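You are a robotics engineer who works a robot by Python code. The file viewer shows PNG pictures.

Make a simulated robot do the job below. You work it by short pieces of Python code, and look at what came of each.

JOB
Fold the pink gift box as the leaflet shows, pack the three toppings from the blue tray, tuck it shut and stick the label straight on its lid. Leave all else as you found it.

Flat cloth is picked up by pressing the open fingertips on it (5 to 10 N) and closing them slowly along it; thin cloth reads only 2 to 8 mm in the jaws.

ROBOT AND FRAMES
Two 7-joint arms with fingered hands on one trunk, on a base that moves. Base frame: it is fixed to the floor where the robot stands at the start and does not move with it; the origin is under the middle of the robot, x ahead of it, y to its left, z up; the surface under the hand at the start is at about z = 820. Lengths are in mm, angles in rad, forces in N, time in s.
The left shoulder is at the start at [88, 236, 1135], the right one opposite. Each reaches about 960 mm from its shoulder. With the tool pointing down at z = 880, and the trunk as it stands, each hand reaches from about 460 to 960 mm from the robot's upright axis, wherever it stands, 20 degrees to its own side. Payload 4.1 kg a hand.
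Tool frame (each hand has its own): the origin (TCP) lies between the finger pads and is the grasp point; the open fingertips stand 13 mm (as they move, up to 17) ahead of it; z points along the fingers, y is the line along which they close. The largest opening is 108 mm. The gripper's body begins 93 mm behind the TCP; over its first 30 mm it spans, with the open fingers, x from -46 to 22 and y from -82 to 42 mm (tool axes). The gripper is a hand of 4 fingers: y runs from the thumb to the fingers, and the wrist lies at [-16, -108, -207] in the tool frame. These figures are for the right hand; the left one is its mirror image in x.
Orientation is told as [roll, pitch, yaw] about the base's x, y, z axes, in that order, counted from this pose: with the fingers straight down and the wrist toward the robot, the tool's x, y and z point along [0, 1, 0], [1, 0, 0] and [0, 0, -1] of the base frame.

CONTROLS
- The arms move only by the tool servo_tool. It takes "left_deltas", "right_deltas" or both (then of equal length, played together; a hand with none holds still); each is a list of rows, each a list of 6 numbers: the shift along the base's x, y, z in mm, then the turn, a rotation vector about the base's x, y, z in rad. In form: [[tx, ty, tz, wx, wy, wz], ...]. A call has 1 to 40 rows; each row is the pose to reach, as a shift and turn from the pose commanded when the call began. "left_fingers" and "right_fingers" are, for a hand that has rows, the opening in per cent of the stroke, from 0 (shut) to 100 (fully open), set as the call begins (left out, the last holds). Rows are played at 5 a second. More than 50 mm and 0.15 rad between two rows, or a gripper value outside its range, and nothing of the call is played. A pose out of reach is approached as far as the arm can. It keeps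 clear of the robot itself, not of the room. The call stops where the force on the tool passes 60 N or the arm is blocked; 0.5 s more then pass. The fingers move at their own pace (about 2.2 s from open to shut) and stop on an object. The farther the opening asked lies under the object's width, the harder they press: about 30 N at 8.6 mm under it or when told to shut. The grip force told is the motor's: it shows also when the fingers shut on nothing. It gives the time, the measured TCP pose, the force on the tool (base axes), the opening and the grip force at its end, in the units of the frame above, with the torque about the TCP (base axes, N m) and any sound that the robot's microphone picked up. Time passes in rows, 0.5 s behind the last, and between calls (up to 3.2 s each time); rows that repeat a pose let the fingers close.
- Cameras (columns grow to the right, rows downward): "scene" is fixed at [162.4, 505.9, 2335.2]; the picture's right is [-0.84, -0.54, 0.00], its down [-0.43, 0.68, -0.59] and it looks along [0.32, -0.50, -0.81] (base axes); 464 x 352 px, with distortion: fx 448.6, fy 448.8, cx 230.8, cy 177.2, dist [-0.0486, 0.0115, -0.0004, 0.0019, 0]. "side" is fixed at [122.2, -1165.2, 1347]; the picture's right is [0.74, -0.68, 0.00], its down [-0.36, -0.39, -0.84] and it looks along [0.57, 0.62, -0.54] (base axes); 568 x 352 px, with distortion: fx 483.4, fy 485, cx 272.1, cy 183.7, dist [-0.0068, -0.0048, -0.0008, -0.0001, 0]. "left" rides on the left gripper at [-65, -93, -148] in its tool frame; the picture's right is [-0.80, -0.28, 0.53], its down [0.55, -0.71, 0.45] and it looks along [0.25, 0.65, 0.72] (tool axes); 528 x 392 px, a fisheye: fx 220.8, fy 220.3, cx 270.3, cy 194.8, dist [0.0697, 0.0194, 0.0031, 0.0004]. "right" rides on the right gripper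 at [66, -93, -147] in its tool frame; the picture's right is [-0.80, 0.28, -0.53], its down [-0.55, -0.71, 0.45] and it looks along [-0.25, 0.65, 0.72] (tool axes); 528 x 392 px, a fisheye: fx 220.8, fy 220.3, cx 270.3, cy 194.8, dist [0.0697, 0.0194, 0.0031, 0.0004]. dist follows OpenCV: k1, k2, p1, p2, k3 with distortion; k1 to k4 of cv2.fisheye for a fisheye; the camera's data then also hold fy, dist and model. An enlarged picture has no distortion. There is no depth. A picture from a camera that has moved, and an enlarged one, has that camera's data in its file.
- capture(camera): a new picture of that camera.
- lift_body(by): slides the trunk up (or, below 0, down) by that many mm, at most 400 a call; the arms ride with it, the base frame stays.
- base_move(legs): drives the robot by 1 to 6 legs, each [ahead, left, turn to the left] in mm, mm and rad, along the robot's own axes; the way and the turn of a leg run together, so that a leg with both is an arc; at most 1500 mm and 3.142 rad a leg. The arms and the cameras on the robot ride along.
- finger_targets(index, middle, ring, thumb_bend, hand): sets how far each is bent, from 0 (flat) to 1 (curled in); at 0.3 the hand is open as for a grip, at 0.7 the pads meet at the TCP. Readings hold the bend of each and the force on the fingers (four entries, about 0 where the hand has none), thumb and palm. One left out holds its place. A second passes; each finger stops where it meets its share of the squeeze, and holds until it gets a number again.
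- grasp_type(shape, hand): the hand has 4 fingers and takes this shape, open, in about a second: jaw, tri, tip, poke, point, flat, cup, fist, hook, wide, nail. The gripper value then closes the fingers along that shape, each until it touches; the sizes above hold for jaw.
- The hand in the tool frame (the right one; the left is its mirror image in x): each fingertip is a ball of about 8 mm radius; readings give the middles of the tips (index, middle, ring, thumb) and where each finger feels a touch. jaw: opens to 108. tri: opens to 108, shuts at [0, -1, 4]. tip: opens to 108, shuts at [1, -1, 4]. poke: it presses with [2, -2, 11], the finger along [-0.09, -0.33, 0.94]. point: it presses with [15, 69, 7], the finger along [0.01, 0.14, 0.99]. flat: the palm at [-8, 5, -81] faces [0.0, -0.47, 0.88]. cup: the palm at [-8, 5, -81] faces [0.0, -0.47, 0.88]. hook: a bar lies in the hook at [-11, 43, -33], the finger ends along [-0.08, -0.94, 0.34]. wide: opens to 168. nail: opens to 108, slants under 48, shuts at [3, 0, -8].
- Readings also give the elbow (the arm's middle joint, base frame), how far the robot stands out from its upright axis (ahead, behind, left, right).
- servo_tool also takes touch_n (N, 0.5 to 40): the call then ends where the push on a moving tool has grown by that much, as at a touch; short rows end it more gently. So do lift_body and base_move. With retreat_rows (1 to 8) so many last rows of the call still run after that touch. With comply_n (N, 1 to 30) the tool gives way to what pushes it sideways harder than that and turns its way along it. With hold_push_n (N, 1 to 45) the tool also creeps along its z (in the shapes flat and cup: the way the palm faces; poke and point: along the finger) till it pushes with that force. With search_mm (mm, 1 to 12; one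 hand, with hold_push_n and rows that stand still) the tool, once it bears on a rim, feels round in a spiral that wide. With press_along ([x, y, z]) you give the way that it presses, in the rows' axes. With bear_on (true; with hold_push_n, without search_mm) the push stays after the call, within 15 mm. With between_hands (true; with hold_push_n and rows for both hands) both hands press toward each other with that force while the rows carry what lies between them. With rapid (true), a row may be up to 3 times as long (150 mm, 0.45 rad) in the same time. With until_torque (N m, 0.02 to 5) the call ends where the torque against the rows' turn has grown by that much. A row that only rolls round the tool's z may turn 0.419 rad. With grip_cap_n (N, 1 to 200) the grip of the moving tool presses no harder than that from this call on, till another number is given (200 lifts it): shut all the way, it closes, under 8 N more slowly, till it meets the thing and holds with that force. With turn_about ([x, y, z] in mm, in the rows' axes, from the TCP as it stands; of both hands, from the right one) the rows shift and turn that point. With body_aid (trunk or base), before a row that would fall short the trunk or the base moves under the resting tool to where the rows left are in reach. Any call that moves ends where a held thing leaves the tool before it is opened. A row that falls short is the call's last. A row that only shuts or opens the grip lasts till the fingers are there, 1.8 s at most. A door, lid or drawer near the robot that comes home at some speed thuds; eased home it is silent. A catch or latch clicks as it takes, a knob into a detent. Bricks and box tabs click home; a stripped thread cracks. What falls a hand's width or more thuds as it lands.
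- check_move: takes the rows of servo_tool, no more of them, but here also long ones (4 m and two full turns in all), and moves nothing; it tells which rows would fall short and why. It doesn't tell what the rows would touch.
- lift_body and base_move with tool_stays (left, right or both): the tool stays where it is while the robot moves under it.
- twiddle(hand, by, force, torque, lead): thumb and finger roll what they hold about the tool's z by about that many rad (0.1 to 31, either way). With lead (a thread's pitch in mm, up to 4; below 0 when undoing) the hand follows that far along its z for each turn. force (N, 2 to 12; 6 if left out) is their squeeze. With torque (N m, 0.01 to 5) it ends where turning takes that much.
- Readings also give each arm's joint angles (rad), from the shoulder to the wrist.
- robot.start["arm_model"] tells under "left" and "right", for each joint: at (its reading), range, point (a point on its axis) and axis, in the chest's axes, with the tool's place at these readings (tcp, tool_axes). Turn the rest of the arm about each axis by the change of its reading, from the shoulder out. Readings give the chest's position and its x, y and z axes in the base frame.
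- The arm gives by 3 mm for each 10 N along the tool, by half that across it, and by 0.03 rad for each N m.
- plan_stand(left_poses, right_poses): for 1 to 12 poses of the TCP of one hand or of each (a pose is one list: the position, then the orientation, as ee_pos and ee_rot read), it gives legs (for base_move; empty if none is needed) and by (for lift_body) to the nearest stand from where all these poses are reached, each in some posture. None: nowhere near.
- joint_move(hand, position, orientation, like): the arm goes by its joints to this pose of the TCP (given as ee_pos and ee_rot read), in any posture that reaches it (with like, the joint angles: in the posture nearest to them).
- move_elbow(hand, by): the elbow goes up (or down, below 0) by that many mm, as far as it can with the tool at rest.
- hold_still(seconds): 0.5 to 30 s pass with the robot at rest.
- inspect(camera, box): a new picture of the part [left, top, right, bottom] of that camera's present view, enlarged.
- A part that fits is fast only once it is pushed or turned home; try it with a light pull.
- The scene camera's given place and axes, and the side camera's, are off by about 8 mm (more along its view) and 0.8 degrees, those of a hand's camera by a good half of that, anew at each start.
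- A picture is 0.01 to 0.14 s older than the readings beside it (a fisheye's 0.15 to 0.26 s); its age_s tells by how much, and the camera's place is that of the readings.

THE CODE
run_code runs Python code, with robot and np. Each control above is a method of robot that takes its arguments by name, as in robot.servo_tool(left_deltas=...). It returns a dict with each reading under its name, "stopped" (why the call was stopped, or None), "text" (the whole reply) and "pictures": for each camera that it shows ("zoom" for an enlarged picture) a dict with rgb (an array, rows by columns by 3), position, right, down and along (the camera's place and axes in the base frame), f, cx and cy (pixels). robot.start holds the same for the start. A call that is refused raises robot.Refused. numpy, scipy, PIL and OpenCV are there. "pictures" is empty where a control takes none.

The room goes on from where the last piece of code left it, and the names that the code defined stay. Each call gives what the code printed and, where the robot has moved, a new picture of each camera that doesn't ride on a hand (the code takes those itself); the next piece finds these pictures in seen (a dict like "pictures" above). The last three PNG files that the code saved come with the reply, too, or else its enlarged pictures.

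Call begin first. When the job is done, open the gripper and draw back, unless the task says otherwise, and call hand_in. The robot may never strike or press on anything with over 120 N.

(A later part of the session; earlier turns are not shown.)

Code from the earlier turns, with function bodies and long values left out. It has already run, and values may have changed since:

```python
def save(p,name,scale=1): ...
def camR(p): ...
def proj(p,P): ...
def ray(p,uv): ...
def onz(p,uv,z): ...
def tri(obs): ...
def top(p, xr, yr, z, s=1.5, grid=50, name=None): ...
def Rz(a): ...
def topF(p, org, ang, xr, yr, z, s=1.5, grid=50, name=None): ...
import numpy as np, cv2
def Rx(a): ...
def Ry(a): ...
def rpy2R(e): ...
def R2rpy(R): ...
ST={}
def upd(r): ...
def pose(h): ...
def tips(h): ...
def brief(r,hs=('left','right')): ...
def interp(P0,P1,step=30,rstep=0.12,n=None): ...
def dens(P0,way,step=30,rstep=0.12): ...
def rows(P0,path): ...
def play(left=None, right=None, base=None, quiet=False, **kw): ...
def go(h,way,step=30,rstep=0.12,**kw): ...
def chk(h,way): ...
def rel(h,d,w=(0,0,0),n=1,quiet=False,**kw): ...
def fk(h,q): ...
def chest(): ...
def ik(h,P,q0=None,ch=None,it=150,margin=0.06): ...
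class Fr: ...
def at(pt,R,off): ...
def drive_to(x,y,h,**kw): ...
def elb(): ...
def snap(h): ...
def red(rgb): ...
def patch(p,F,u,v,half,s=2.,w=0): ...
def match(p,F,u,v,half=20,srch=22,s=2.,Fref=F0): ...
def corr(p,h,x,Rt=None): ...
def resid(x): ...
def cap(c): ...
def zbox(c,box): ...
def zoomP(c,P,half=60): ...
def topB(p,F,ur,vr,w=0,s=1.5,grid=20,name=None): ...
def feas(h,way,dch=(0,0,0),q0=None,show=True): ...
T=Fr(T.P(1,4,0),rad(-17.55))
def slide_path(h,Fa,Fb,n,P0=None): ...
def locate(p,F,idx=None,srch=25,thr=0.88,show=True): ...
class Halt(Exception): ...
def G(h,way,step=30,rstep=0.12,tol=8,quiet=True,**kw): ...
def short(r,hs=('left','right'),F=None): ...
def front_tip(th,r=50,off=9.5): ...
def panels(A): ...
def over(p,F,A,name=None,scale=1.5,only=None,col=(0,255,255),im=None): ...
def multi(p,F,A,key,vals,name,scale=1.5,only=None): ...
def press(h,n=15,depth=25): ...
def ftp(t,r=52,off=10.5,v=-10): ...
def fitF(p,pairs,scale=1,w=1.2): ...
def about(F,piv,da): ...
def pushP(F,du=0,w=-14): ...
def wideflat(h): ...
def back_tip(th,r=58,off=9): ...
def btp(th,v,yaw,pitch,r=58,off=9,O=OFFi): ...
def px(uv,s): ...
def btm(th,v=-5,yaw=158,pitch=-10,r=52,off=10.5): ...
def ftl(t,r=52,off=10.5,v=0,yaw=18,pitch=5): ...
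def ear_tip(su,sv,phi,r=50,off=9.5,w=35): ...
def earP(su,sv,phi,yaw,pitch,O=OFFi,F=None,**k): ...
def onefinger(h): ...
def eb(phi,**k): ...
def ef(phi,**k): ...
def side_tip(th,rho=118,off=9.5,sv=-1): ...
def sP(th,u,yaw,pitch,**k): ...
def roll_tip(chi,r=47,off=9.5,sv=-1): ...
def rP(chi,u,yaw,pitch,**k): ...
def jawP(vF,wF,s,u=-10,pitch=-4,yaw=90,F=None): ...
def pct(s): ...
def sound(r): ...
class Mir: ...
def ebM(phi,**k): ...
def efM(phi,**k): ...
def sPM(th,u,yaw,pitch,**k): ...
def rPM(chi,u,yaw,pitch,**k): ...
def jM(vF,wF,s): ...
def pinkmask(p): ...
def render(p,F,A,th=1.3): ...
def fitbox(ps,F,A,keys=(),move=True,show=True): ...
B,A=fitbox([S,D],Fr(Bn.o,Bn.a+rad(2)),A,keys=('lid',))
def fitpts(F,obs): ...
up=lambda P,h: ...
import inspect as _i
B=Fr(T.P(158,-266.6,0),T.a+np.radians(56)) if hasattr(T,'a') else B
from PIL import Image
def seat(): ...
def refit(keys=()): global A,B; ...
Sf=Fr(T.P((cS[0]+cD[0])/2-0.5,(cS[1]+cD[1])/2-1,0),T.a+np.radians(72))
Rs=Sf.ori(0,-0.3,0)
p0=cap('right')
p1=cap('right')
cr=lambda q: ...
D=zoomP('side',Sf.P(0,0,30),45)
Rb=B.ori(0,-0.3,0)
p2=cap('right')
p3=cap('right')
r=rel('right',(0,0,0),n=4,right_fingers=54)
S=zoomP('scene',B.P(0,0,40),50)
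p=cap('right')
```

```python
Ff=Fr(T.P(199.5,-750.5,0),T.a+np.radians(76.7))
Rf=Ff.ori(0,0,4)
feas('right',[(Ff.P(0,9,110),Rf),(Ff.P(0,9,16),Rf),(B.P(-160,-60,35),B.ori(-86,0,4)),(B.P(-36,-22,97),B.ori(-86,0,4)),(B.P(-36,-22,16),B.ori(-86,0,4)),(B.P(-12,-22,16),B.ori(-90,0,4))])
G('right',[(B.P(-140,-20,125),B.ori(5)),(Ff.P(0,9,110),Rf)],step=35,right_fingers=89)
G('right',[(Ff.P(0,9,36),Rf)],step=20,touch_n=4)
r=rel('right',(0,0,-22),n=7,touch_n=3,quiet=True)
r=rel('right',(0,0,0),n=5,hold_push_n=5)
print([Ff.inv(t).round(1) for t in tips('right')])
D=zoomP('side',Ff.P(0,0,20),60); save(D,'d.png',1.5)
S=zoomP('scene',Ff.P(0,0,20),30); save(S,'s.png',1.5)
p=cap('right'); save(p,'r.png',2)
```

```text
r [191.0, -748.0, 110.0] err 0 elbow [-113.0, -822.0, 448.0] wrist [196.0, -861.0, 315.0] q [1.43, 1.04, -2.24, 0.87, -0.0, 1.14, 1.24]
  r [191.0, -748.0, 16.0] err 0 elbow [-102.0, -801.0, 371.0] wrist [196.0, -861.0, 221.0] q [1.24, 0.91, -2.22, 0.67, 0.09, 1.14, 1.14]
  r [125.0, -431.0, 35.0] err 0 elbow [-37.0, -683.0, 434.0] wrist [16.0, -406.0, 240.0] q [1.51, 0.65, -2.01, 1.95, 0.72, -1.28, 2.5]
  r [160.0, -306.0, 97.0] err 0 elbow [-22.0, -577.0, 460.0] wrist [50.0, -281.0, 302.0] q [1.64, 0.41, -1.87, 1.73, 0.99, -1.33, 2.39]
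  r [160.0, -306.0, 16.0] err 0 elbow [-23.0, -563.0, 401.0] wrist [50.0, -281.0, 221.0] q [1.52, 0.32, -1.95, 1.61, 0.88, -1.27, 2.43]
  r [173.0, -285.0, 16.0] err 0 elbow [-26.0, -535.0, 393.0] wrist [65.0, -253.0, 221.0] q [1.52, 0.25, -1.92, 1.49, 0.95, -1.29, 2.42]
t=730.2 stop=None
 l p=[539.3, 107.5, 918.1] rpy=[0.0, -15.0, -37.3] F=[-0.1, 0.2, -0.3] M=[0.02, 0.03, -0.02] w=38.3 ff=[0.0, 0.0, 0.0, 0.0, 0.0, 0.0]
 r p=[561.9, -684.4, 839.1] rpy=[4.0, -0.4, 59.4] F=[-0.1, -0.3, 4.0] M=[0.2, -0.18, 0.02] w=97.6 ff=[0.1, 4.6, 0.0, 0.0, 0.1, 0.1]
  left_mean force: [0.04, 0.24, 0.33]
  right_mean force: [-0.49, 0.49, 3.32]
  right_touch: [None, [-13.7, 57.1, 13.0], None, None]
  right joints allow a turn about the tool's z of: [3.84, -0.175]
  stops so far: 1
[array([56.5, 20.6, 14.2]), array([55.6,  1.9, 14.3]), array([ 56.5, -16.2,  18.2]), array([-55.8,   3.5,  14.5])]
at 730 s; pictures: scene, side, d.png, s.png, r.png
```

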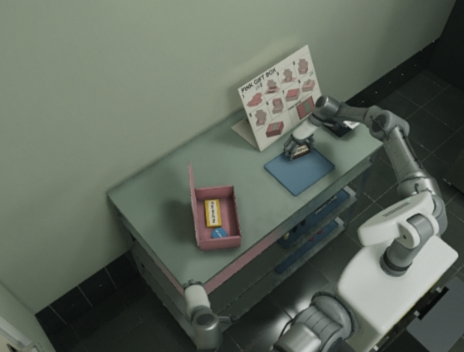

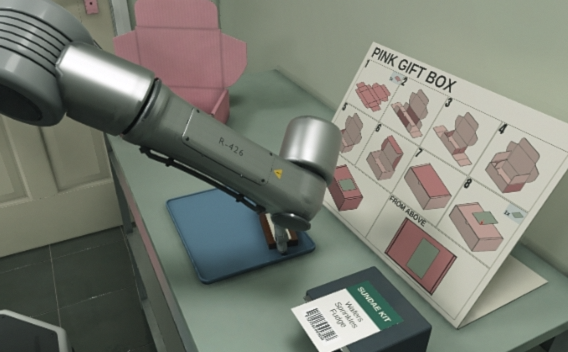

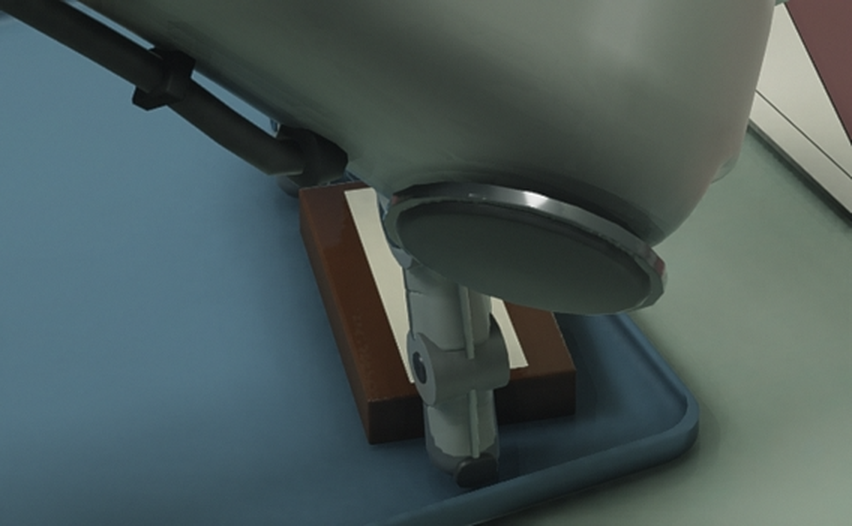

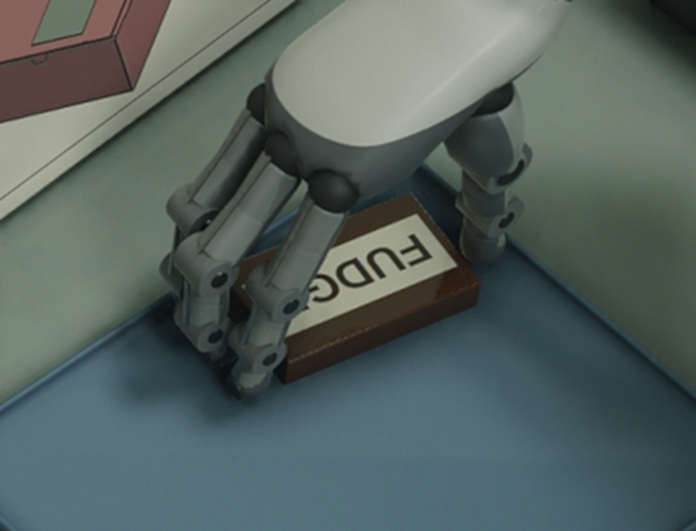

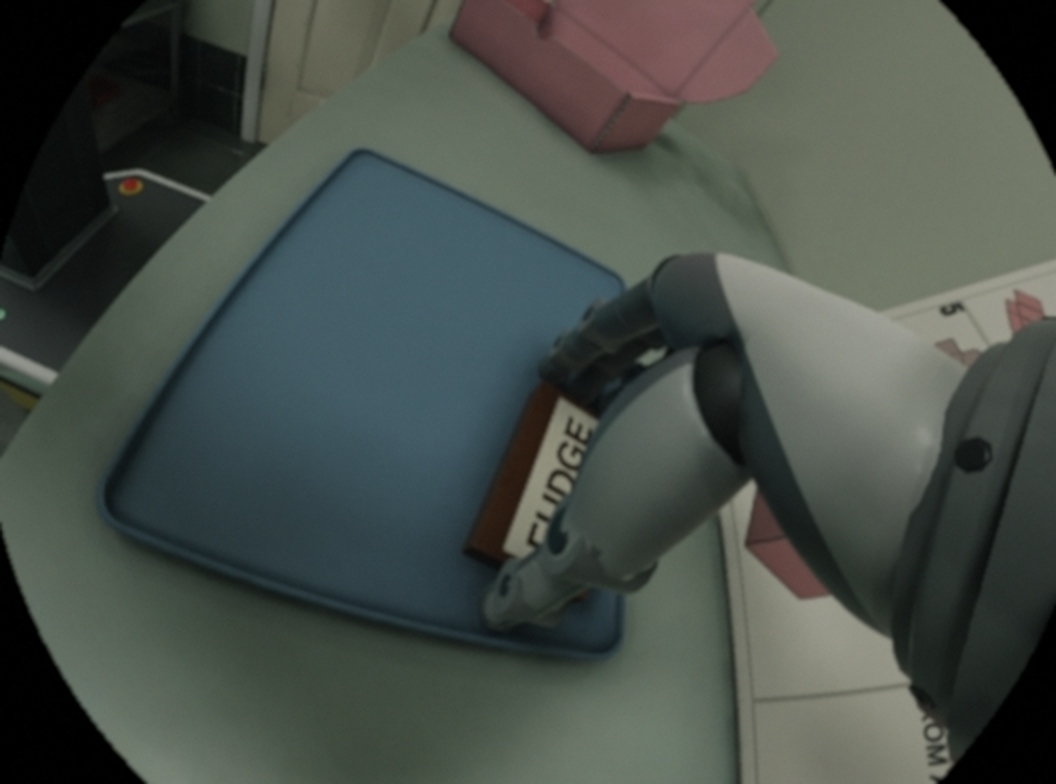

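```python
Rf=Ff.ori(0,0,7.5)
G('right',[(Ff.P(0,8,19.5),Rf)])
r=rel('right',(0,0,0),n=5,hold_push_n=6,quiet=True)
print([Ff.inv(t).round(1) for t in tips('right')])
r=rel('right',(0,0,0),n=8,hold_push_n=6,right_fingers=62,grip_cap_n=10)
print([Ff.inv(t).round(1) for t in tips('right')], Ff.inv(pose('right')[0]))
r=rel('right',(0,0,14),n=3)
p0=cap('right')
r=robot.hold_still(seconds=3); upd(r); brief(r)
p1=cap('right')
cr=lambda q:q['rgb'][170:330,190:350]
Image.fromarray(np.hstack([cr(p0),cr(p1)])).resize((1120,560),Image.BICUBIC).save('r.png')
D=zoomP('side',Ff.P(0,0,30),55); save(D,'d.png',1.5)
S=zoomP('scene',Ff.P(0,0,30),25); save(S,'s.png',1.5)
```

```text
[array([56.9, 16.8, 15.5]), array([57. , -3.4, 15.1]), array([ 56.9, -20.1,  17. ]), array([-55.4,  -0.2,  15.2])]
t=734.9 stop=None
 l p=[539.3, 108.2, 917.7] rpy=[0.0, -15.0, -37.3] F=[0.4, 0.2, -0.3] M=[0.01, 0.0, 0.01] w=38.3 ff=[0.0, 0.1, 0.0, 0.1, 0.0, 0.1]
 r p=[565.4, -686.5, 838.9] rpy=[7.5, 0.0, 59.1] F=[1.4, 1.0, 4.7] M=[0.27, -0.25, -0.04] w=83.9 ff=[5.6, 6.0, 2.6, 0.0, 8.2, 0.0]
  left_mean force: [-0.18, 0.13, -0.07]
  right_mean force: [1.41, 0.97, 5.69]
  right_touch: [[9.0, 43.9, 4.7], [-13.6, 52.9, 11.8], [-27.6, 43.6, 0.2], [-4.7, -42.1, 3.0]]
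  right joints allow a turn about the tool's z of: [1.222, 0.0]
  stops so far: 1
[array([48.1, 16.1, 14.8]), array([52.3, -1.2, 13.6]), array([ 49.4, -20.2,  15.3]), array([-48.1,   2.1,  16.6])] [ 0.27920462  6.74556448 18.9       ]
t=736.8 stop=None
 l p=[541.0, 107.4, 919.1] rpy=[0.0, -15.0, -37.3] F=[-0.2, 0.0, -0.3] M=[-0.01, -0.02, 0.04] w=38.3 ff=[0.1, 0.0, 0.1, 0.1, 0.0, 0.1]
 r p=[563.1, -686.2, 850.1] rpy=[7.8, 0.5, 59.1] F=[0.4, 0.2, -0.3] M=[0.01, -0.02, 0.01] w=83.0 ff=[5.2, 0.7, 2.2, 0.0, 8.3, 0.0]
  right_touch: [[8.7, 43.0, 4.5], [-8.8, 42.6, 4.3], [-27.0, 43.7, 0.1], [-4.9, -41.8, 2.8]]
  right joints allow a turn about the tool's z of: [1.222, 0.0]
  stops so far: 1
t=739.8 stop=None
 l p=[541.1, 107.4, 919.0] rpy=[0.0, -15.0, -37.3] F=[0.4, 0.1, 0.8] M=[-0.01, 0.03, 0.01] w=38.3 ff=[0.0, 0.0, 0.1, 0.1, 0.0, 0.0]
 r p=[563.2, -686.2, 849.9] rpy=[7.8, 0.5, 59.1] F=[-0.4, -0.4, -0.3] M=[0.0, -0.03, 0.04] w=83.1 ff=[5.2, 0.7, 2.2, 0.0, 8.2, 0.0]
  left_mean force: [0.27, 0.05, -0.01]
  right_mean force: [-0.07, 0.02, -0.51]
  right_touch: [[9.4, 42.5, 4.7], [-8.6, 43.1, 4.1], [-27.0, 42.9, -0.2], [-5.0, -42.0, 3.4]]
  stops so far: 1
at 740 s; pictures: scene, side, r.png, d.png, s.png
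```

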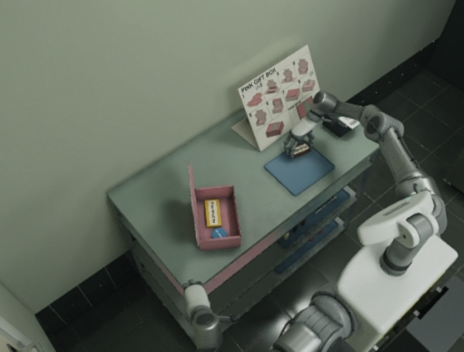

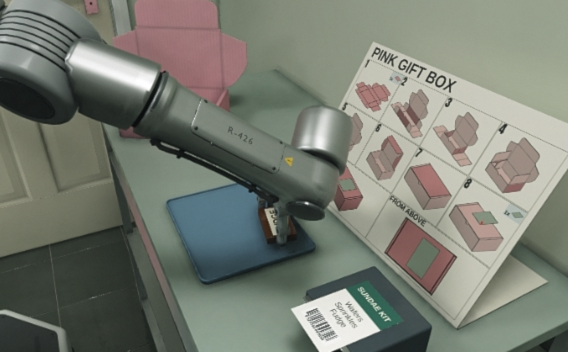

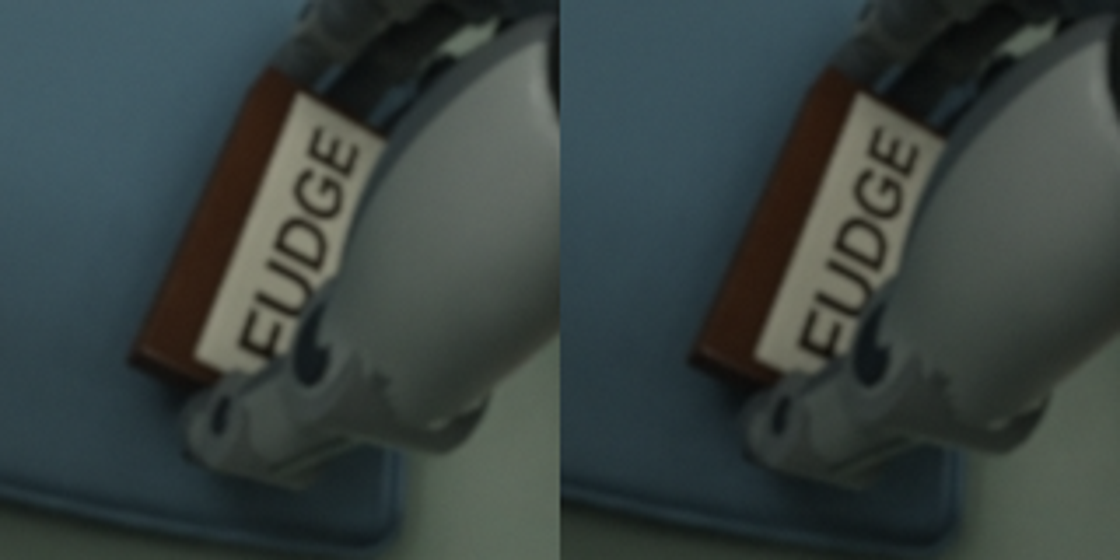

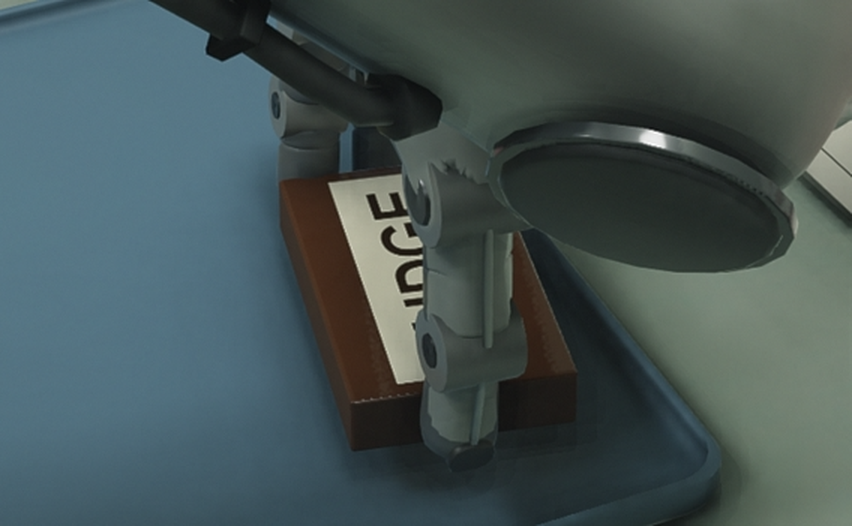

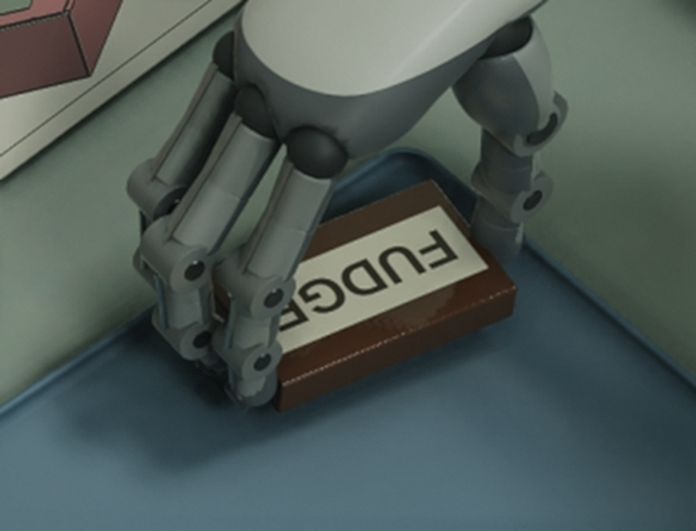

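```python
Rb=B.ori(-86,0,7.5)
G('right',[(T.P(150,-600,33),T.ori(30,0,7.5))],step=9,rstep=0.03,quiet=False)
p2=cap('right')
G('right',[(B.P(-150,-50,31),Rb)],step=9,rstep=0.03,quiet=False)
p3=cap('right')
Image.fromarray(np.hstack([cr(p1),cr(p2),cr(p3)])).resize((1440,480),Image.BICUBIC).save('r.png')
S2,D2=refit(); save(S2,'s.png',1.5)
```

```text
t=745.9 stop=None
 l p=[541.1, 107.7, 919.0] rpy=[0.0, -15.0, -37.3] F=[0.1, 0.1, -0.1] M=[-0.01, 0.05, -0.02] w=38.3 ff=[0.1, 0.0, 0.0, 0.1, 0.0, 0.1]
 r p=[570.0, -531.8, 853.7] rpy=[7.4, -0.1, 12.4] F=[0.2, 0.3, -0.4] M=[0.02, 0.01, 0.0] w=81.4 ff=[5.4, 0.6, 2.1, 0.0, 8.1, 0.1]
  right_touch: [[8.8, 44.0, 5.4], [-9.2, 43.5, 2.8], [-27.0, 43.2, 0.0], [-4.2, -42.2, 2.9]]
  right joints allow a turn about the tool's z of: [3.316, -6.283]
  stops so far: 1
t=754.1 stop=None
 l p=[539.8, 107.2, 918.1] rpy=[-0.1, -15.0, -37.3] F=[0.6, 1.0, 0.0] M=[-0.02, 0.06, -0.01] w=38.3 ff=[0.0, 0.0, 0.0, 0.1, 0.0, 0.1]
 r p=[598.1, -349.3, 850.5] rpy=[7.4, 0.1, -46.2] F=[0.2, 0.2, 0.6] M=[0.0, -0.02, 0.03] w=82.0 ff=[5.1, 0.6, 2.7, 0.0, 8.4, 0.0]
  right_touch: [[9.3, 43.3, 4.8], [-8.6, 43.2, 4.2], [-26.6, 42.9, -0.3], [-4.9, -42.0, 2.8]]
  right joints allow a turn about the tool's z of: [1.047, -6.283]
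  stops so far: 1
T [ 161.1 -263.5    0. ] ang 57.4 {}
at 754 s; pictures: scene, side, r.png, s.png
```

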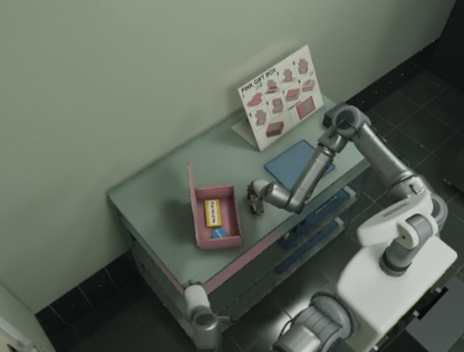

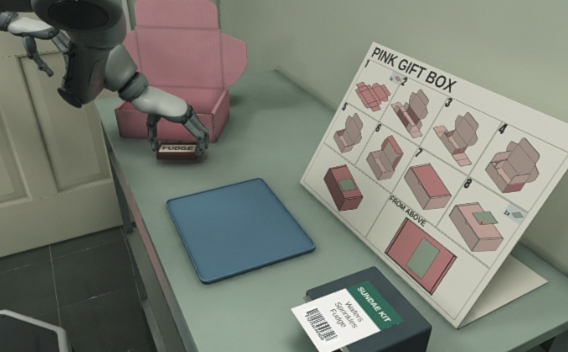

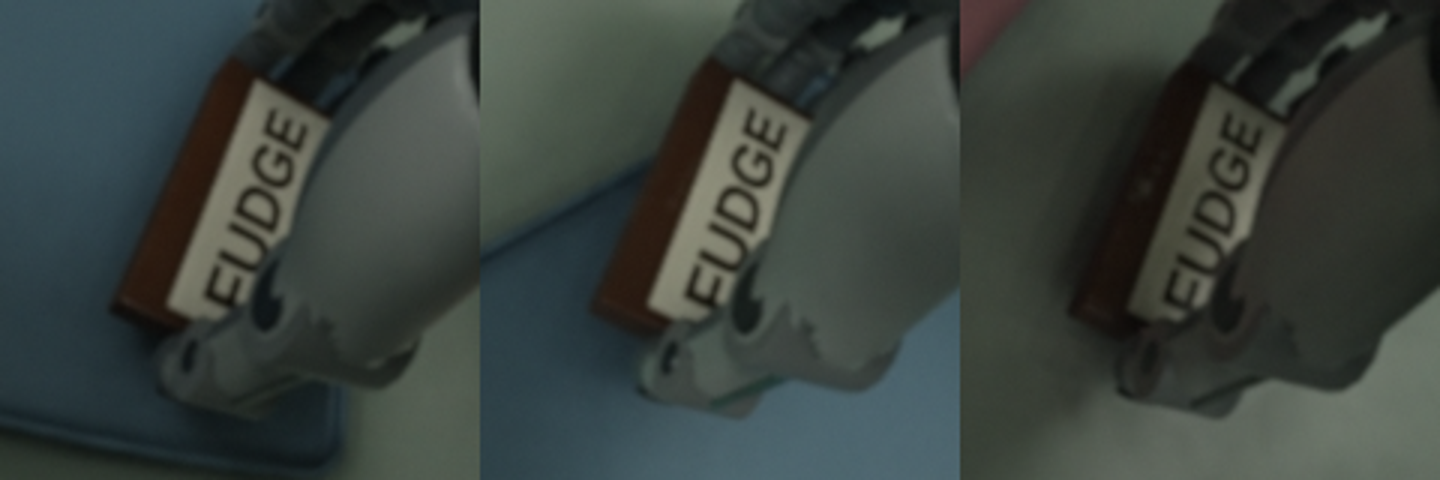

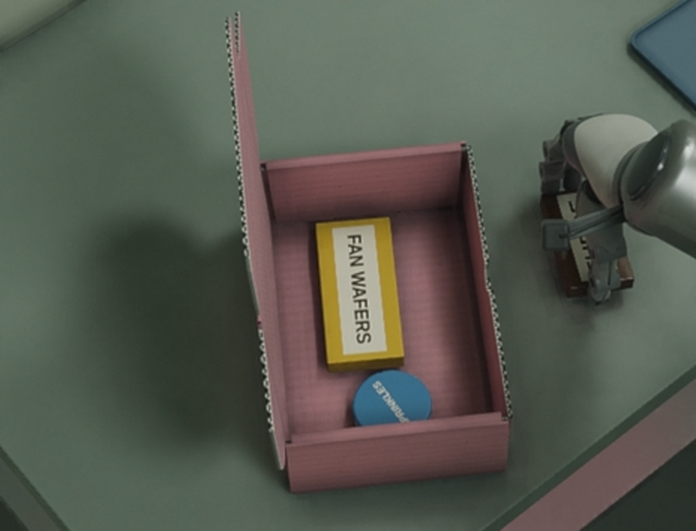

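```python
Rb=B.ori(-90,0,7.5); Rt=B.ori(-90,0,-3)
G('right',[(B.P(-140,-45,98),Rb),(B.P(-35,-20,99),Rt)],step=9,rstep=0.03,quiet=False)
try:
    G('right',[(B.P(-35,-20,45),Rt)],step=7,touch_n=2.5,quiet=False)
except Halt as e: print('halt',e)
S=zoomP('scene',B.P(-10,-10,40),45); save(S,'s.png',1.5)
p=cap('right'); save(p,'r.png',2)
print([B.inv(t).round(1) for t in tips('right')])
```

```text
t=758.6 stop=None
 l p=[539.8, 107.6, 918.1] rpy=[-0.1, -15.0, -37.3] F=[0.7, -0.4, 0.0] M=[-0.01, -0.01, 0.02] w=38.3 ff=[0.1, 0.0, 0.0, 0.0, 0.0, 0.0]
 r p=[667.7, -250.6, 920.1] rpy=[-3.3, -0.3, -50.2] F=[1.1, 0.4, -0.3] M=[0.01, 0.04, 0.02] w=81.0 ff=[5.7, 0.4, 2.2, 0.1, 8.4, 0.1]
  right_touch: [[9.4, 41.8, 3.7], [-9.8, 43.6, 3.9], [-26.5, 43.0, 1.0], [-5.3, -42.1, 2.4]]
  right joints allow a turn about the tool's z of: [1.396, -1.745]
  stops so far: 1
t=761.3 stop=None
 l p=[539.8, 107.4, 918.2] rpy=[-0.1, -15.0, -37.3] F=[-0.2, -0.7, 0.3] M=[-0.03, -0.02, -0.01] w=38.3 ff=[0.0, 0.0, 0.0, 0.0, 0.1, 0.0]
 r p=[667.1, -252.6, 864.1] rpy=[-3.0, 0.2, -50.1] F=[0.4, 0.0, -1.1] M=[0.02, 0.01, -0.02] w=81.9 ff=[5.6, 0.5, 2.2, 0.0, 8.3, 0.1]
  right_touch: [[8.9, 41.3, 4.1], [-9.1, 43.3, 3.1], [-27.1, 42.8, -0.3], [-5.6, -42.0, 3.5]]
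  right joints allow a turn about the tool's z of: [1.222, -2.967]
  stops so far: 1
[array([-26.6, -68.1,  39. ]), array([-44.4, -69.5,  41. ]), array([-62.5, -69.5,  45.3]), array([-40.4,  28.1,  42.9])]
at 761 s; pictures: scene, side, s.png, r.png
```

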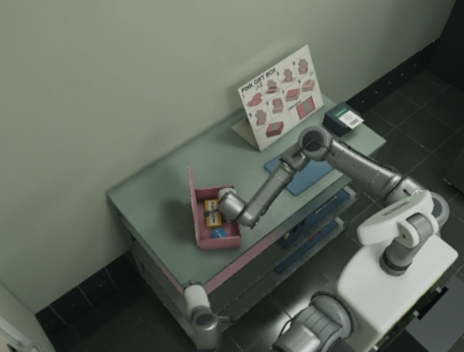

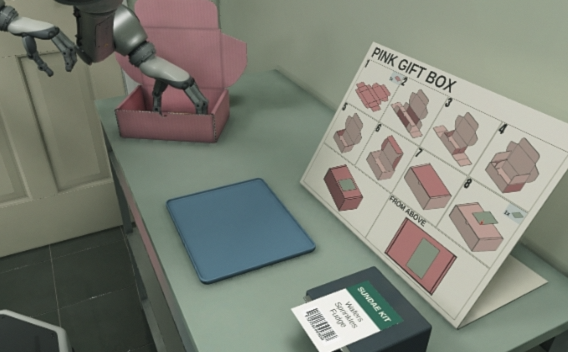

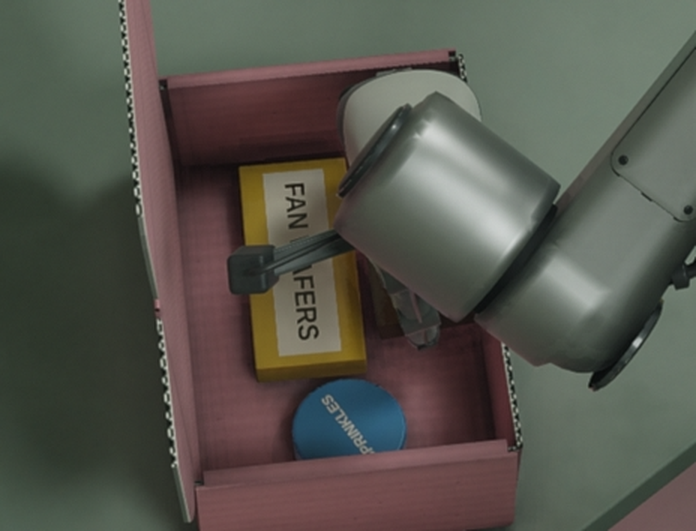

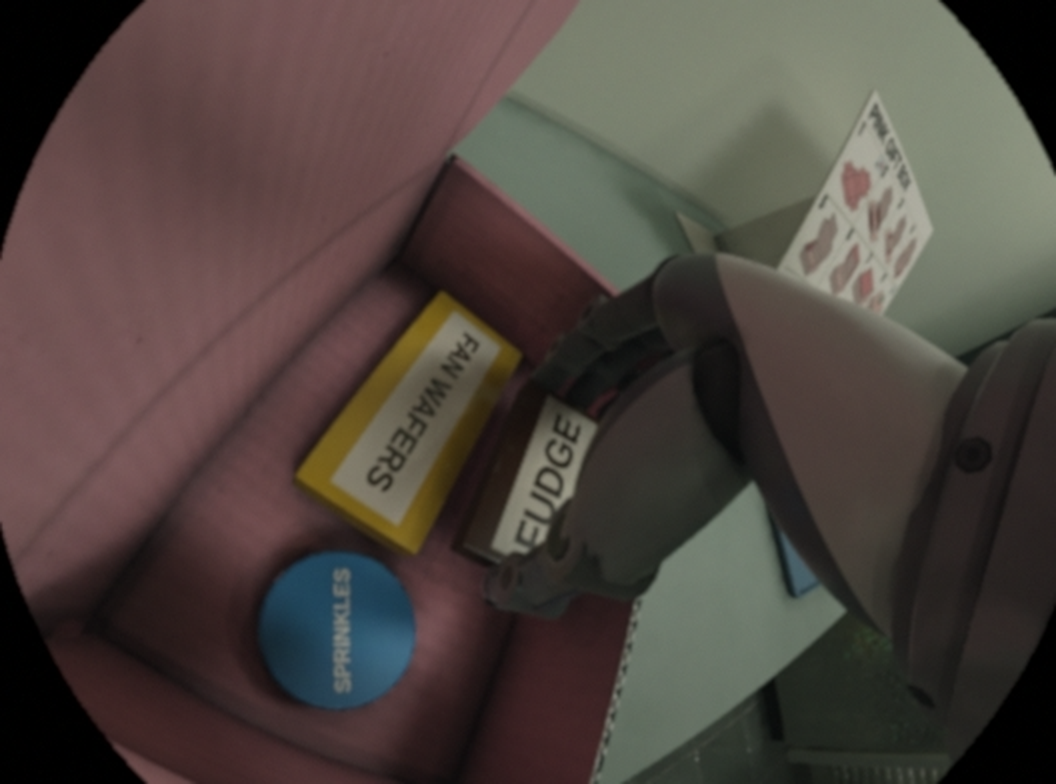

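```python
G('right',[(B.P(-35,-22,27),Rt),(B.P(-29,-23,22.5),B.ori(-90,0,1))],step=4,rstep=0.03,touch_n=2.5,quiet=False)
G('right',[(B.P(-18,-23,20.5),B.ori(-90,0,6)),(B.P(-9,-23,20),Rb)],step=3,rstep=0.03,touch_n=2.5,quiet=False)
r=rel('right',(0,0,-7),n=4,touch_n=2)
print(B.inv(pose('right')[0]))
r=rel('right',(0,0,0),n=4,right_fingers=82)
p,R=pose('right')
G('right',[(p+B.R@np.array([0,0,25]),Rb),(B.P(-14,-20,70),Rb),(B.P(-40,-20,125),B.ori(-80,0,5))],step=12)
G('right',[(B.P(-130,-80,140),B.ori(-50))],step=25)
S2,D2=refit(); save(S2,'s.png',1.5)
p=cap('right'); save(p,'r.png',2)
```

```text
t=763.4 stop=None
 l p=[539.7, 107.3, 918.2] rpy=[-0.1, -15.0, -37.3] F=[-0.1, -0.3, -1.3] M=[-0.01, -0.02, 0.0] w=38.3 ff=[0.0, 0.0, 0.1, 0.0, 0.0, 0.0]
 r p=[673.6, -251.5, 842.3] rpy=[1.4, -0.1, -50.0] F=[-0.6, -0.5, 0.3] M=[0.0, 0.04, -0.01] w=83.0 ff=[5.7, 0.6, 2.1, 0.0, 8.3, 0.0]
  right_touch: [[9.3, 41.6, 4.1], [-9.1, 43.2, 4.4], [-26.8, 42.8, 0.7], [-5.1, -41.4, 3.5]]
  right joints allow a turn about the tool's z of: [1.222, -2.967]
  stops so far: 1
t=765.5 stop=None
 l p=[539.6, 107.5, 918.2] rpy=[0.0, -15.0, -37.3] F=[-0.8, -1.2, -0.9] M=[-0.03, 0.0, 0.01] w=38.3 ff=[0.0, 0.1, 0.0, 0.0, 0.0, 0.0]
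 r p=[689.0, -236.5, 839.8] rpy=[7.2, 0.2, -50.1] F=[-0.1, 0.7, 1.5] M=[0.01, 0.09, 0.02] w=83.0 ff=[5.5, 0.5, 2.3, 0.0, 8.5, 0.0]
  right_touch: [[9.2, 42.7, 4.6], [-8.9, 43.0, 3.9], [-26.4, 42.3, 0.1], [-4.9, -42.6, 2.4]]
  right joints allow a turn about the tool's z of: [1.396, -2.967]
  stops so far: 1
t=766.6 stop=stopped in row 3 (right hand): the force on the tool changed by as much as was asked; the commanded pose now lies on the row's line, as far along as the tool got
 l p=[539.7, 107.3, 918.2] rpy=[-0.1, -15.0, -37.3] F=[-0.2, 0.9, 0.2] M=[0.0, -0.02, 0.0] w=38.3 ff=[0.0, 0.1, 0.0, 0.1, 0.0, 0.0]
 r p=[688.8, -236.8, 839.4] rpy=[7.2, 0.3, -50.1] F=[0.3, -0.5, 0.9] M=[0.02, 0.05, -0.01] w=83.0 ff=[5.7, 0.6, 2.3, 0.0, 8.5, 0.0]
  right_touch: [[8.7, 42.4, 4.0], [-8.8, 42.8, 4.5], [-26.4, 43.2, 0.3], [-5.2, -41.9, 2.9]]
  right joints allow a turn about the tool's z of: [1.396, -2.967]
  stops so far: 1
  stopped in row 3 (right hand): the force on the tool changed by as much as was asked; the commanded pose now lies on the row's line, as far along as the tool got
[ -8.61036333 -22.08096367  19.4       ]
t=768.0 stop=None
 l p=[539.7, 107.4, 918.2] rpy=[0.0, -15.0, -37.3] F=[0.6, -1.1, -0.3] M=[-0.02, -0.03, 0.02] w=38.3 ff=[0.0, 0.0, 0.0, 0.0, 0.1, 0.0]
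 r p=[688.4, -237.3, 839.3] rpy=[7.3, 0.2, -50.1] F=[-0.6, -0.2, -0.1] M=[-0.03, 0.0, 0.02] w=87.1 ff=[0.0, 0.1, 0.1, 0.0, 0.1, 0.1]
  left_mean force: [-0.04, -0.22, 0.08]
  right_mean force: [-0.08, -0.01, 0.1]
  right joints allow a turn about the tool's z of: [1.396, -2.967]
  stops so far: 1
T [ 161.1 -263.5    0. ] ang 57.4 {}
at 772 s; pictures: scene, side, s.png, r.png
```

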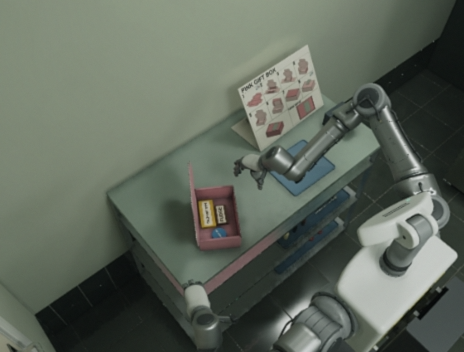

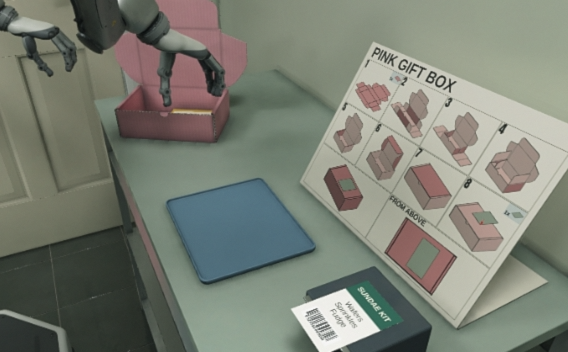

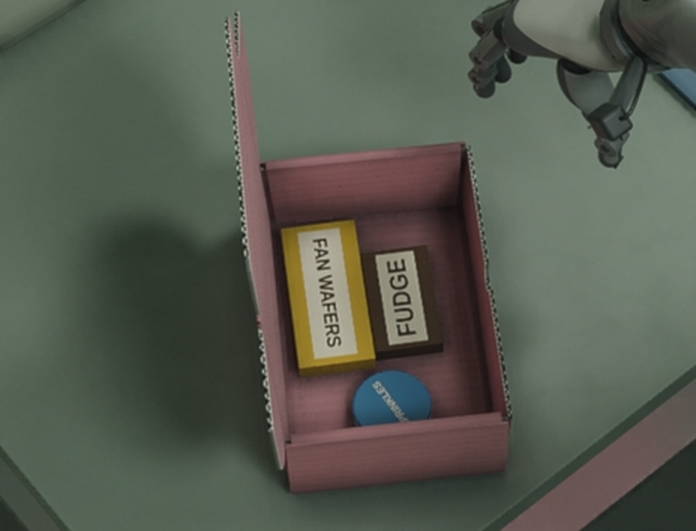

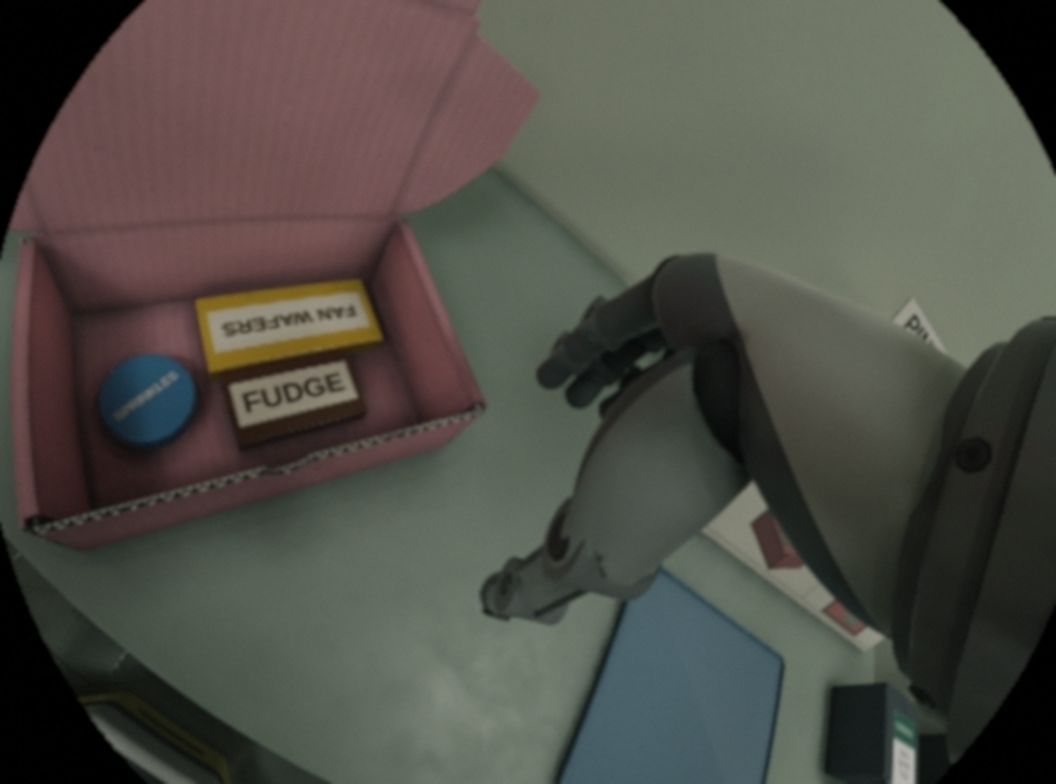

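```python
PN=panels(A)
print(type(PN), list(PN.keys()) if hasattr(PN,'keys') else len(PN))
for k in ('lid','fr','tuck','f','b'):
    try: print(k,np.round(np.array(PN[k]),1).tolist())
    except Exception as e: print(k,e)
IDX=np.array([9,61,4.])
def flapR(th,e,w=143,yaw=None,pit=None,lean=0):
    t=np.radians(th); d=np.array([-np.sin(t),-np.cos(t)]); n=np.array([np.cos(t),-np.sin(t)])
    c=np.array([78.5+lean,-105])+e*d+9.5*n
    yaw=np.interp(th,[0,130],[0,-22]) if yaw is None else yaw
    pit=np.interp(th,[0,70,130],[8,0,-14]) if pit is None else pit
    return at(B.P(c[0],c[1],w),B.ori(yaw,pit),IDX)
way=[up(flapR(-12,55),90),flapR(-12,55)]+[flapR(t,np.interp(t,[0,130],[55,46])) for t in (0,45,90,130)]
feas('right',way)
PL=(B.P(-10,113.3,45),B.ori(-90))
feas('left',[up(PL,80),PL])
print(ST['right_shape'],ST['left_shape'])
```

```text
<class 'dict'> ['base', 'slot-1-1', 'slot-11', 'slot1-1', 'slot11', 'f', 'efl', 'efr', 'b', 'ebl', 'ebr', 'lid', 'fl', 'fr', 'tuck', 'sl', 'tl', 'il', 'sr', 'tr', 'ir']
lid [[77.0, -105.0, 71.5], [84.6, -105.0, 217.8], [84.6, 105.0, 217.8], [77.0, 105.0, 71.5]]
fr [[77.1, -105.0, 74.5], [77.2, -117.0, 76.4], [77.6, -129.0, 82.4], [78.3, -143.0, 96.4], [79.3, -157.0, 116.4], [80.4, -167.0, 136.4], [83.1, -167.0, 188.3], [84.3, -105.0, 210.3]]
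tuck [[84.6, -100.0, 217.8], [87.2, -100.0, 265.7], [87.8, -94.0, 277.7], [88.1, -80.0, 283.7], [88.1, 80.0, 283.7], [87.8, 94.0, 277.7], [87.2, 100.0, 265.7], [84.6, 100.0, 217.8]]
f [[-74.5, -113.0, 0.5], [-77.0, -113.0, 71.0], [-77.0, 113.0, 71.0], [-74.5, 113.0, 0.5]]
b [[74.5, -113.0, 0.5], [77.0, -113.0, 71.5], [77.0, 113.0, 71.5], [74.5, 113.0, 0.5]]
  r [322.0, -320.0, 245.0] err 0 elbow [-29.0, -512.0, 479.0] wrist [293.0, -395.0, 465.0] q [1.72, 0.27, -1.52, 0.57, 2.06, -1.08, -0.43]
  r [322.0, -320.0, 155.0] err 0 elbow [-28.0, -506.0, 427.0] wrist [293.0, -395.0, 375.0] q [1.6, 0.21, -1.54, 0.53, 2.03, -0.97, -0.47]
  r [319.0, -331.0, 155.0] err 0 elbow [-24.0, -532.0, 435.0] wrist [290.0, -406.0, 375.0] q [1.61, 0.28, -1.58, 0.66, 2.04, -0.93, -0.42]
  r [280.0, -355.0, 150.0] err 1 elbow [-30.0, -622.0, 496.0] wrist [229.0, -440.0, 363.0] q [1.71, 0.55, -1.88, 1.27, 1.92, -0.51, 0.09]
  r [234.0, -348.0, 142.0] err 0 elbow [-42.0, -678.0, 497.0] wrist [153.0, -444.0, 340.0] q [1.68, 0.69, -2.0, 1.62, 0.93, -0.33, 1.14]
  r [207.0, -319.0, 132.0] err 0 elbow [-49.0, -715.0, 409.0] wrist [90.0, -422.0, 307.0] q [1.41, 0.72, -1.71, 1.75, 0.42, -0.62, 1.45]
  l [60.0, -211.0, 125.0] err 1 elbow [-133.0, 162.0, 449.0] wrist [-22.0, -139.0, 332.0] q [1.38, 1.13, -1.76, 2.28, 0.57, -0.81, 1.33]
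  l [60.0, -211.0, 45.0] err 0 elbow [-128.0, 155.0, 386.0] wrist [-22.0, -139.0, 252.0] q [1.2, 1.05, -1.77, 2.15, 0.38, -0.78, 1.37]
jaw jaw
at 772 s; pictures: none, as the robot has not moved
```

```python
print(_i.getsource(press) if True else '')
p,R=pose('left')
G('left',[(p+np.array([0,0,50]),R),(B.P(-30,150,150),B.ori(-90)),(B.P(-15,113.3,120),B.ori(-90))],step=30,left_fingers=30)
G('left',[(B.P(-15,113.3,46),B.ori(-90))],step=12,touch_n=3,quiet=False)
print([B.inv(t).round(1) for t in tips('left')])
S=zoomP('scene',B.P(10,20,80),60); save(S,'s.png',1.5)
p=cap('left'); save(p,'l.png',2)
```

```text
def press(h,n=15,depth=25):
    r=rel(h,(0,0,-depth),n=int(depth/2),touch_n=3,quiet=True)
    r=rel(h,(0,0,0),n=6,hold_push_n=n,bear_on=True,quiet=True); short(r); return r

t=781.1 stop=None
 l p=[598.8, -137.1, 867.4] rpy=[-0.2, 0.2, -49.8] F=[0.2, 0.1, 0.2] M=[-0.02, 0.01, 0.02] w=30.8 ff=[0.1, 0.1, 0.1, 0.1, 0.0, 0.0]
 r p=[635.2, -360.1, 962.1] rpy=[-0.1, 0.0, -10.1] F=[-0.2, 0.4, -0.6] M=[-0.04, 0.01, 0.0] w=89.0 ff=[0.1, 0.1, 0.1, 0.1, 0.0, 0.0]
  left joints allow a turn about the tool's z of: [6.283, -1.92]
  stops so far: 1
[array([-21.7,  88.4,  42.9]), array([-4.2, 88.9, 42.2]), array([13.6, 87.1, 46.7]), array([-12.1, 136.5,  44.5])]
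at 781 s; pictures: scene, side, s.png, l.png
```

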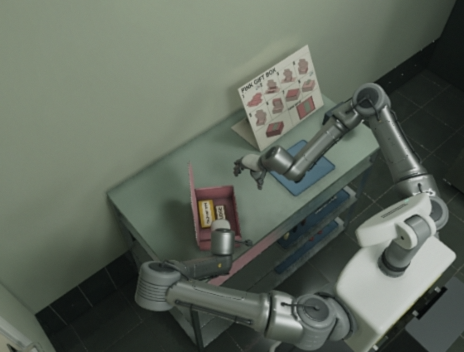

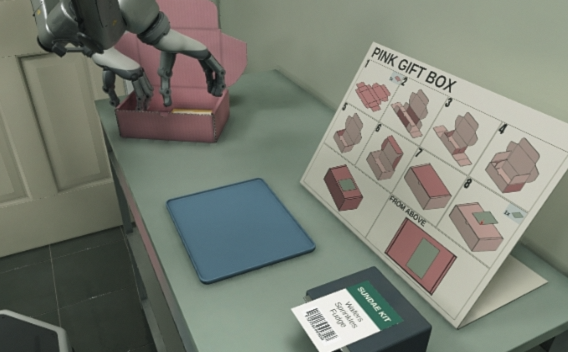

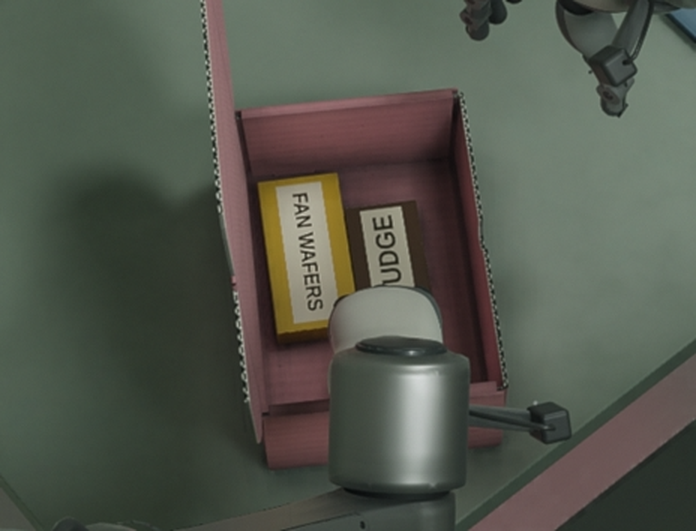

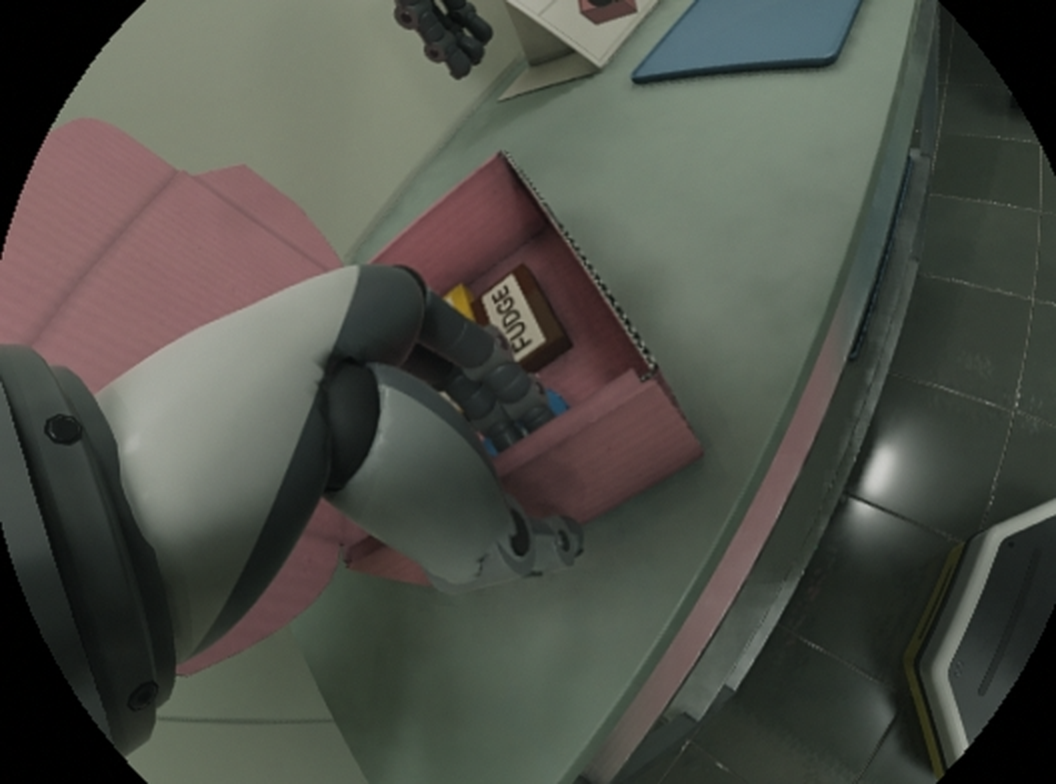

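```python
r=rel('left',(0,0,0),n=8,left_fingers=0,grip_cap_n=24)
r=rel('left',(0,0,0),n=7,hold_push_n=12,bear_on=True)
def flapR(th,e,w=143,yaw=None,pit=None,hu=80.7,hv=-105):
    t=np.radians(th); d=np.array([-np.sin(t),-np.cos(t)]); n=np.array([np.cos(t),-np.sin(t)])
    c=np.array([hu,hv])+e*d+10*n
    yaw=np.interp(th,[0,130],[-8,-24]) if yaw is None else yaw
    pit=np.interp(th,[0,70,130],[5,0,-14]) if pit is None else pit
    return at(B.P(c[0],c[1],w),B.ori(yaw,pit),IDX)
P0=flapR(-12,55)
Pside=(P0[0]+B.R@np.array([0,-65,0]),P0[1])
way=[(B.P(-60,-215,160),B.ori(-25)),Pside,P0]
print(chk('right',way+[flapR(t,np.interp(t,[0,130],[55,46])) for t in (0,22,45,70,90,110,130)])['text'])
feas('right',way)
print(T.inv(Pside[0]))
```

```text
t=784.0 stop=None
 l p=[597.3, -137.4, 866.7] rpy=[-0.3, 0.2, -50.0] F=[-0.1, -0.4, 0.3] M=[-0.03, -0.07, -0.08] w=1.2 ff=[11.9, 7.7, 4.2, 0.0, 24.0, 0.0]
 r p=[635.1, -360.1, 962.1] rpy=[-0.1, 0.0, -10.1] F=[-0.7, -0.2, -0.7] M=[0.03, 0.01, 0.02] w=89.0 ff=[0.0, 0.0, 0.0, 0.0, 0.0, 0.0]
  left_mean force: [0.02, -0.02, 0.16]
  left_touch: [[-8.7, 1.9, 4.6], [9.4, 2.0, 5.2], [27.7, 1.5, 1.8], [0.2, -7.3, 3.0]]
  right_mean force: [0.01, -0.08, -0.01]
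  left joints allow a turn about the tool's z of: [6.283, -1.92]
  stops so far: 1
t=786.0 stop=None
 l p=[598.3, -138.2, 865.6] rpy=[-0.2, 0.1, -50.1] F=[-1.5, 2.2, 11.0] M=[0.05, 0.01, -0.1] w=1.2 ff=[12.6, 8.3, 4.2, 0.0, 27.0, 0.0]
 r p=[634.7, -359.9, 962.4] rpy=[-0.1, 0.0, -10.1] F=[-0.6, 0.8, 0.1] M=[-0.02, 0.02, 0.0] w=89.0 ff=[0.0, 0.1, 0.0, 0.0, 0.1, 0.0]
  left_mean force: [-0.13, 1.45, 10.87]
  left_still pressing with: 12
  left_touch: [[-9.2, 1.7, 3.9], [9.2, 1.6, 3.7], [27.1, 2.1, -0.2], [0.2, -7.4, 2.2]]
  right_mean force: [0.26, 0.22, 0.13]
  left joints allow a turn about the tool's z of: [6.283, -1.92]
  stops so far: 1
right check: right hand would fall short: row 2 (row 2: the arm is stretched; short by 18.0 mm and 0.052 rad; another posture of the arm reaches the last pose; with body_aid the robot looks for a place from which the rows are in reach)
right fingertips at the last pose, as now bent (base frame): [[756.0, -257.0, 959.0], [761.0, -273.0, 959.0], [764.0, -291.0, 963.0], [662.0, -298.0, 935.0]]
right hand would fall short: row 2 (row 2: the arm is stretched; short by 18.0 mm and 0.052 rad; another posture of the arm reaches the last pose; with body_aid the robot looks for a place from which the rows are in reach)
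right fingertips at the last pose, as now bent (base frame): [[756.0, -257.0, 959.0], [761.0, -273.0, 959.0], [764.0, -291.0, 963.0], [662.0, -298.0, 935.0]]
  r [310.0, -430.0, 160.0] err 0 elbow [-41.0, -639.0, 532.0] wrist [227.0, -502.0, 367.0] q [1.82, 0.61, -2.17, 1.36, 1.79, -0.31, 0.54]
  r [370.0, -349.0, 152.0] err 26 elbow [-38.0, -467.0, 400.0] wrist [302.0, -430.0, 359.0] q [1.55, 0.08, -1.07, 0.19, 1.64, -1.04, -0.56]
  r [316.0, -314.0, 152.0] err 20 elbow [-49.0, -435.0, 395.0] wrist [287.0, -389.0, 369.0] q [1.65, -0.01, -2.19, 0.09, 2.8, -1.02, -0.59]
[ 370.30045984 -348.88639409  152.3012791 ]
at 786 s; pictures: scene, side
```

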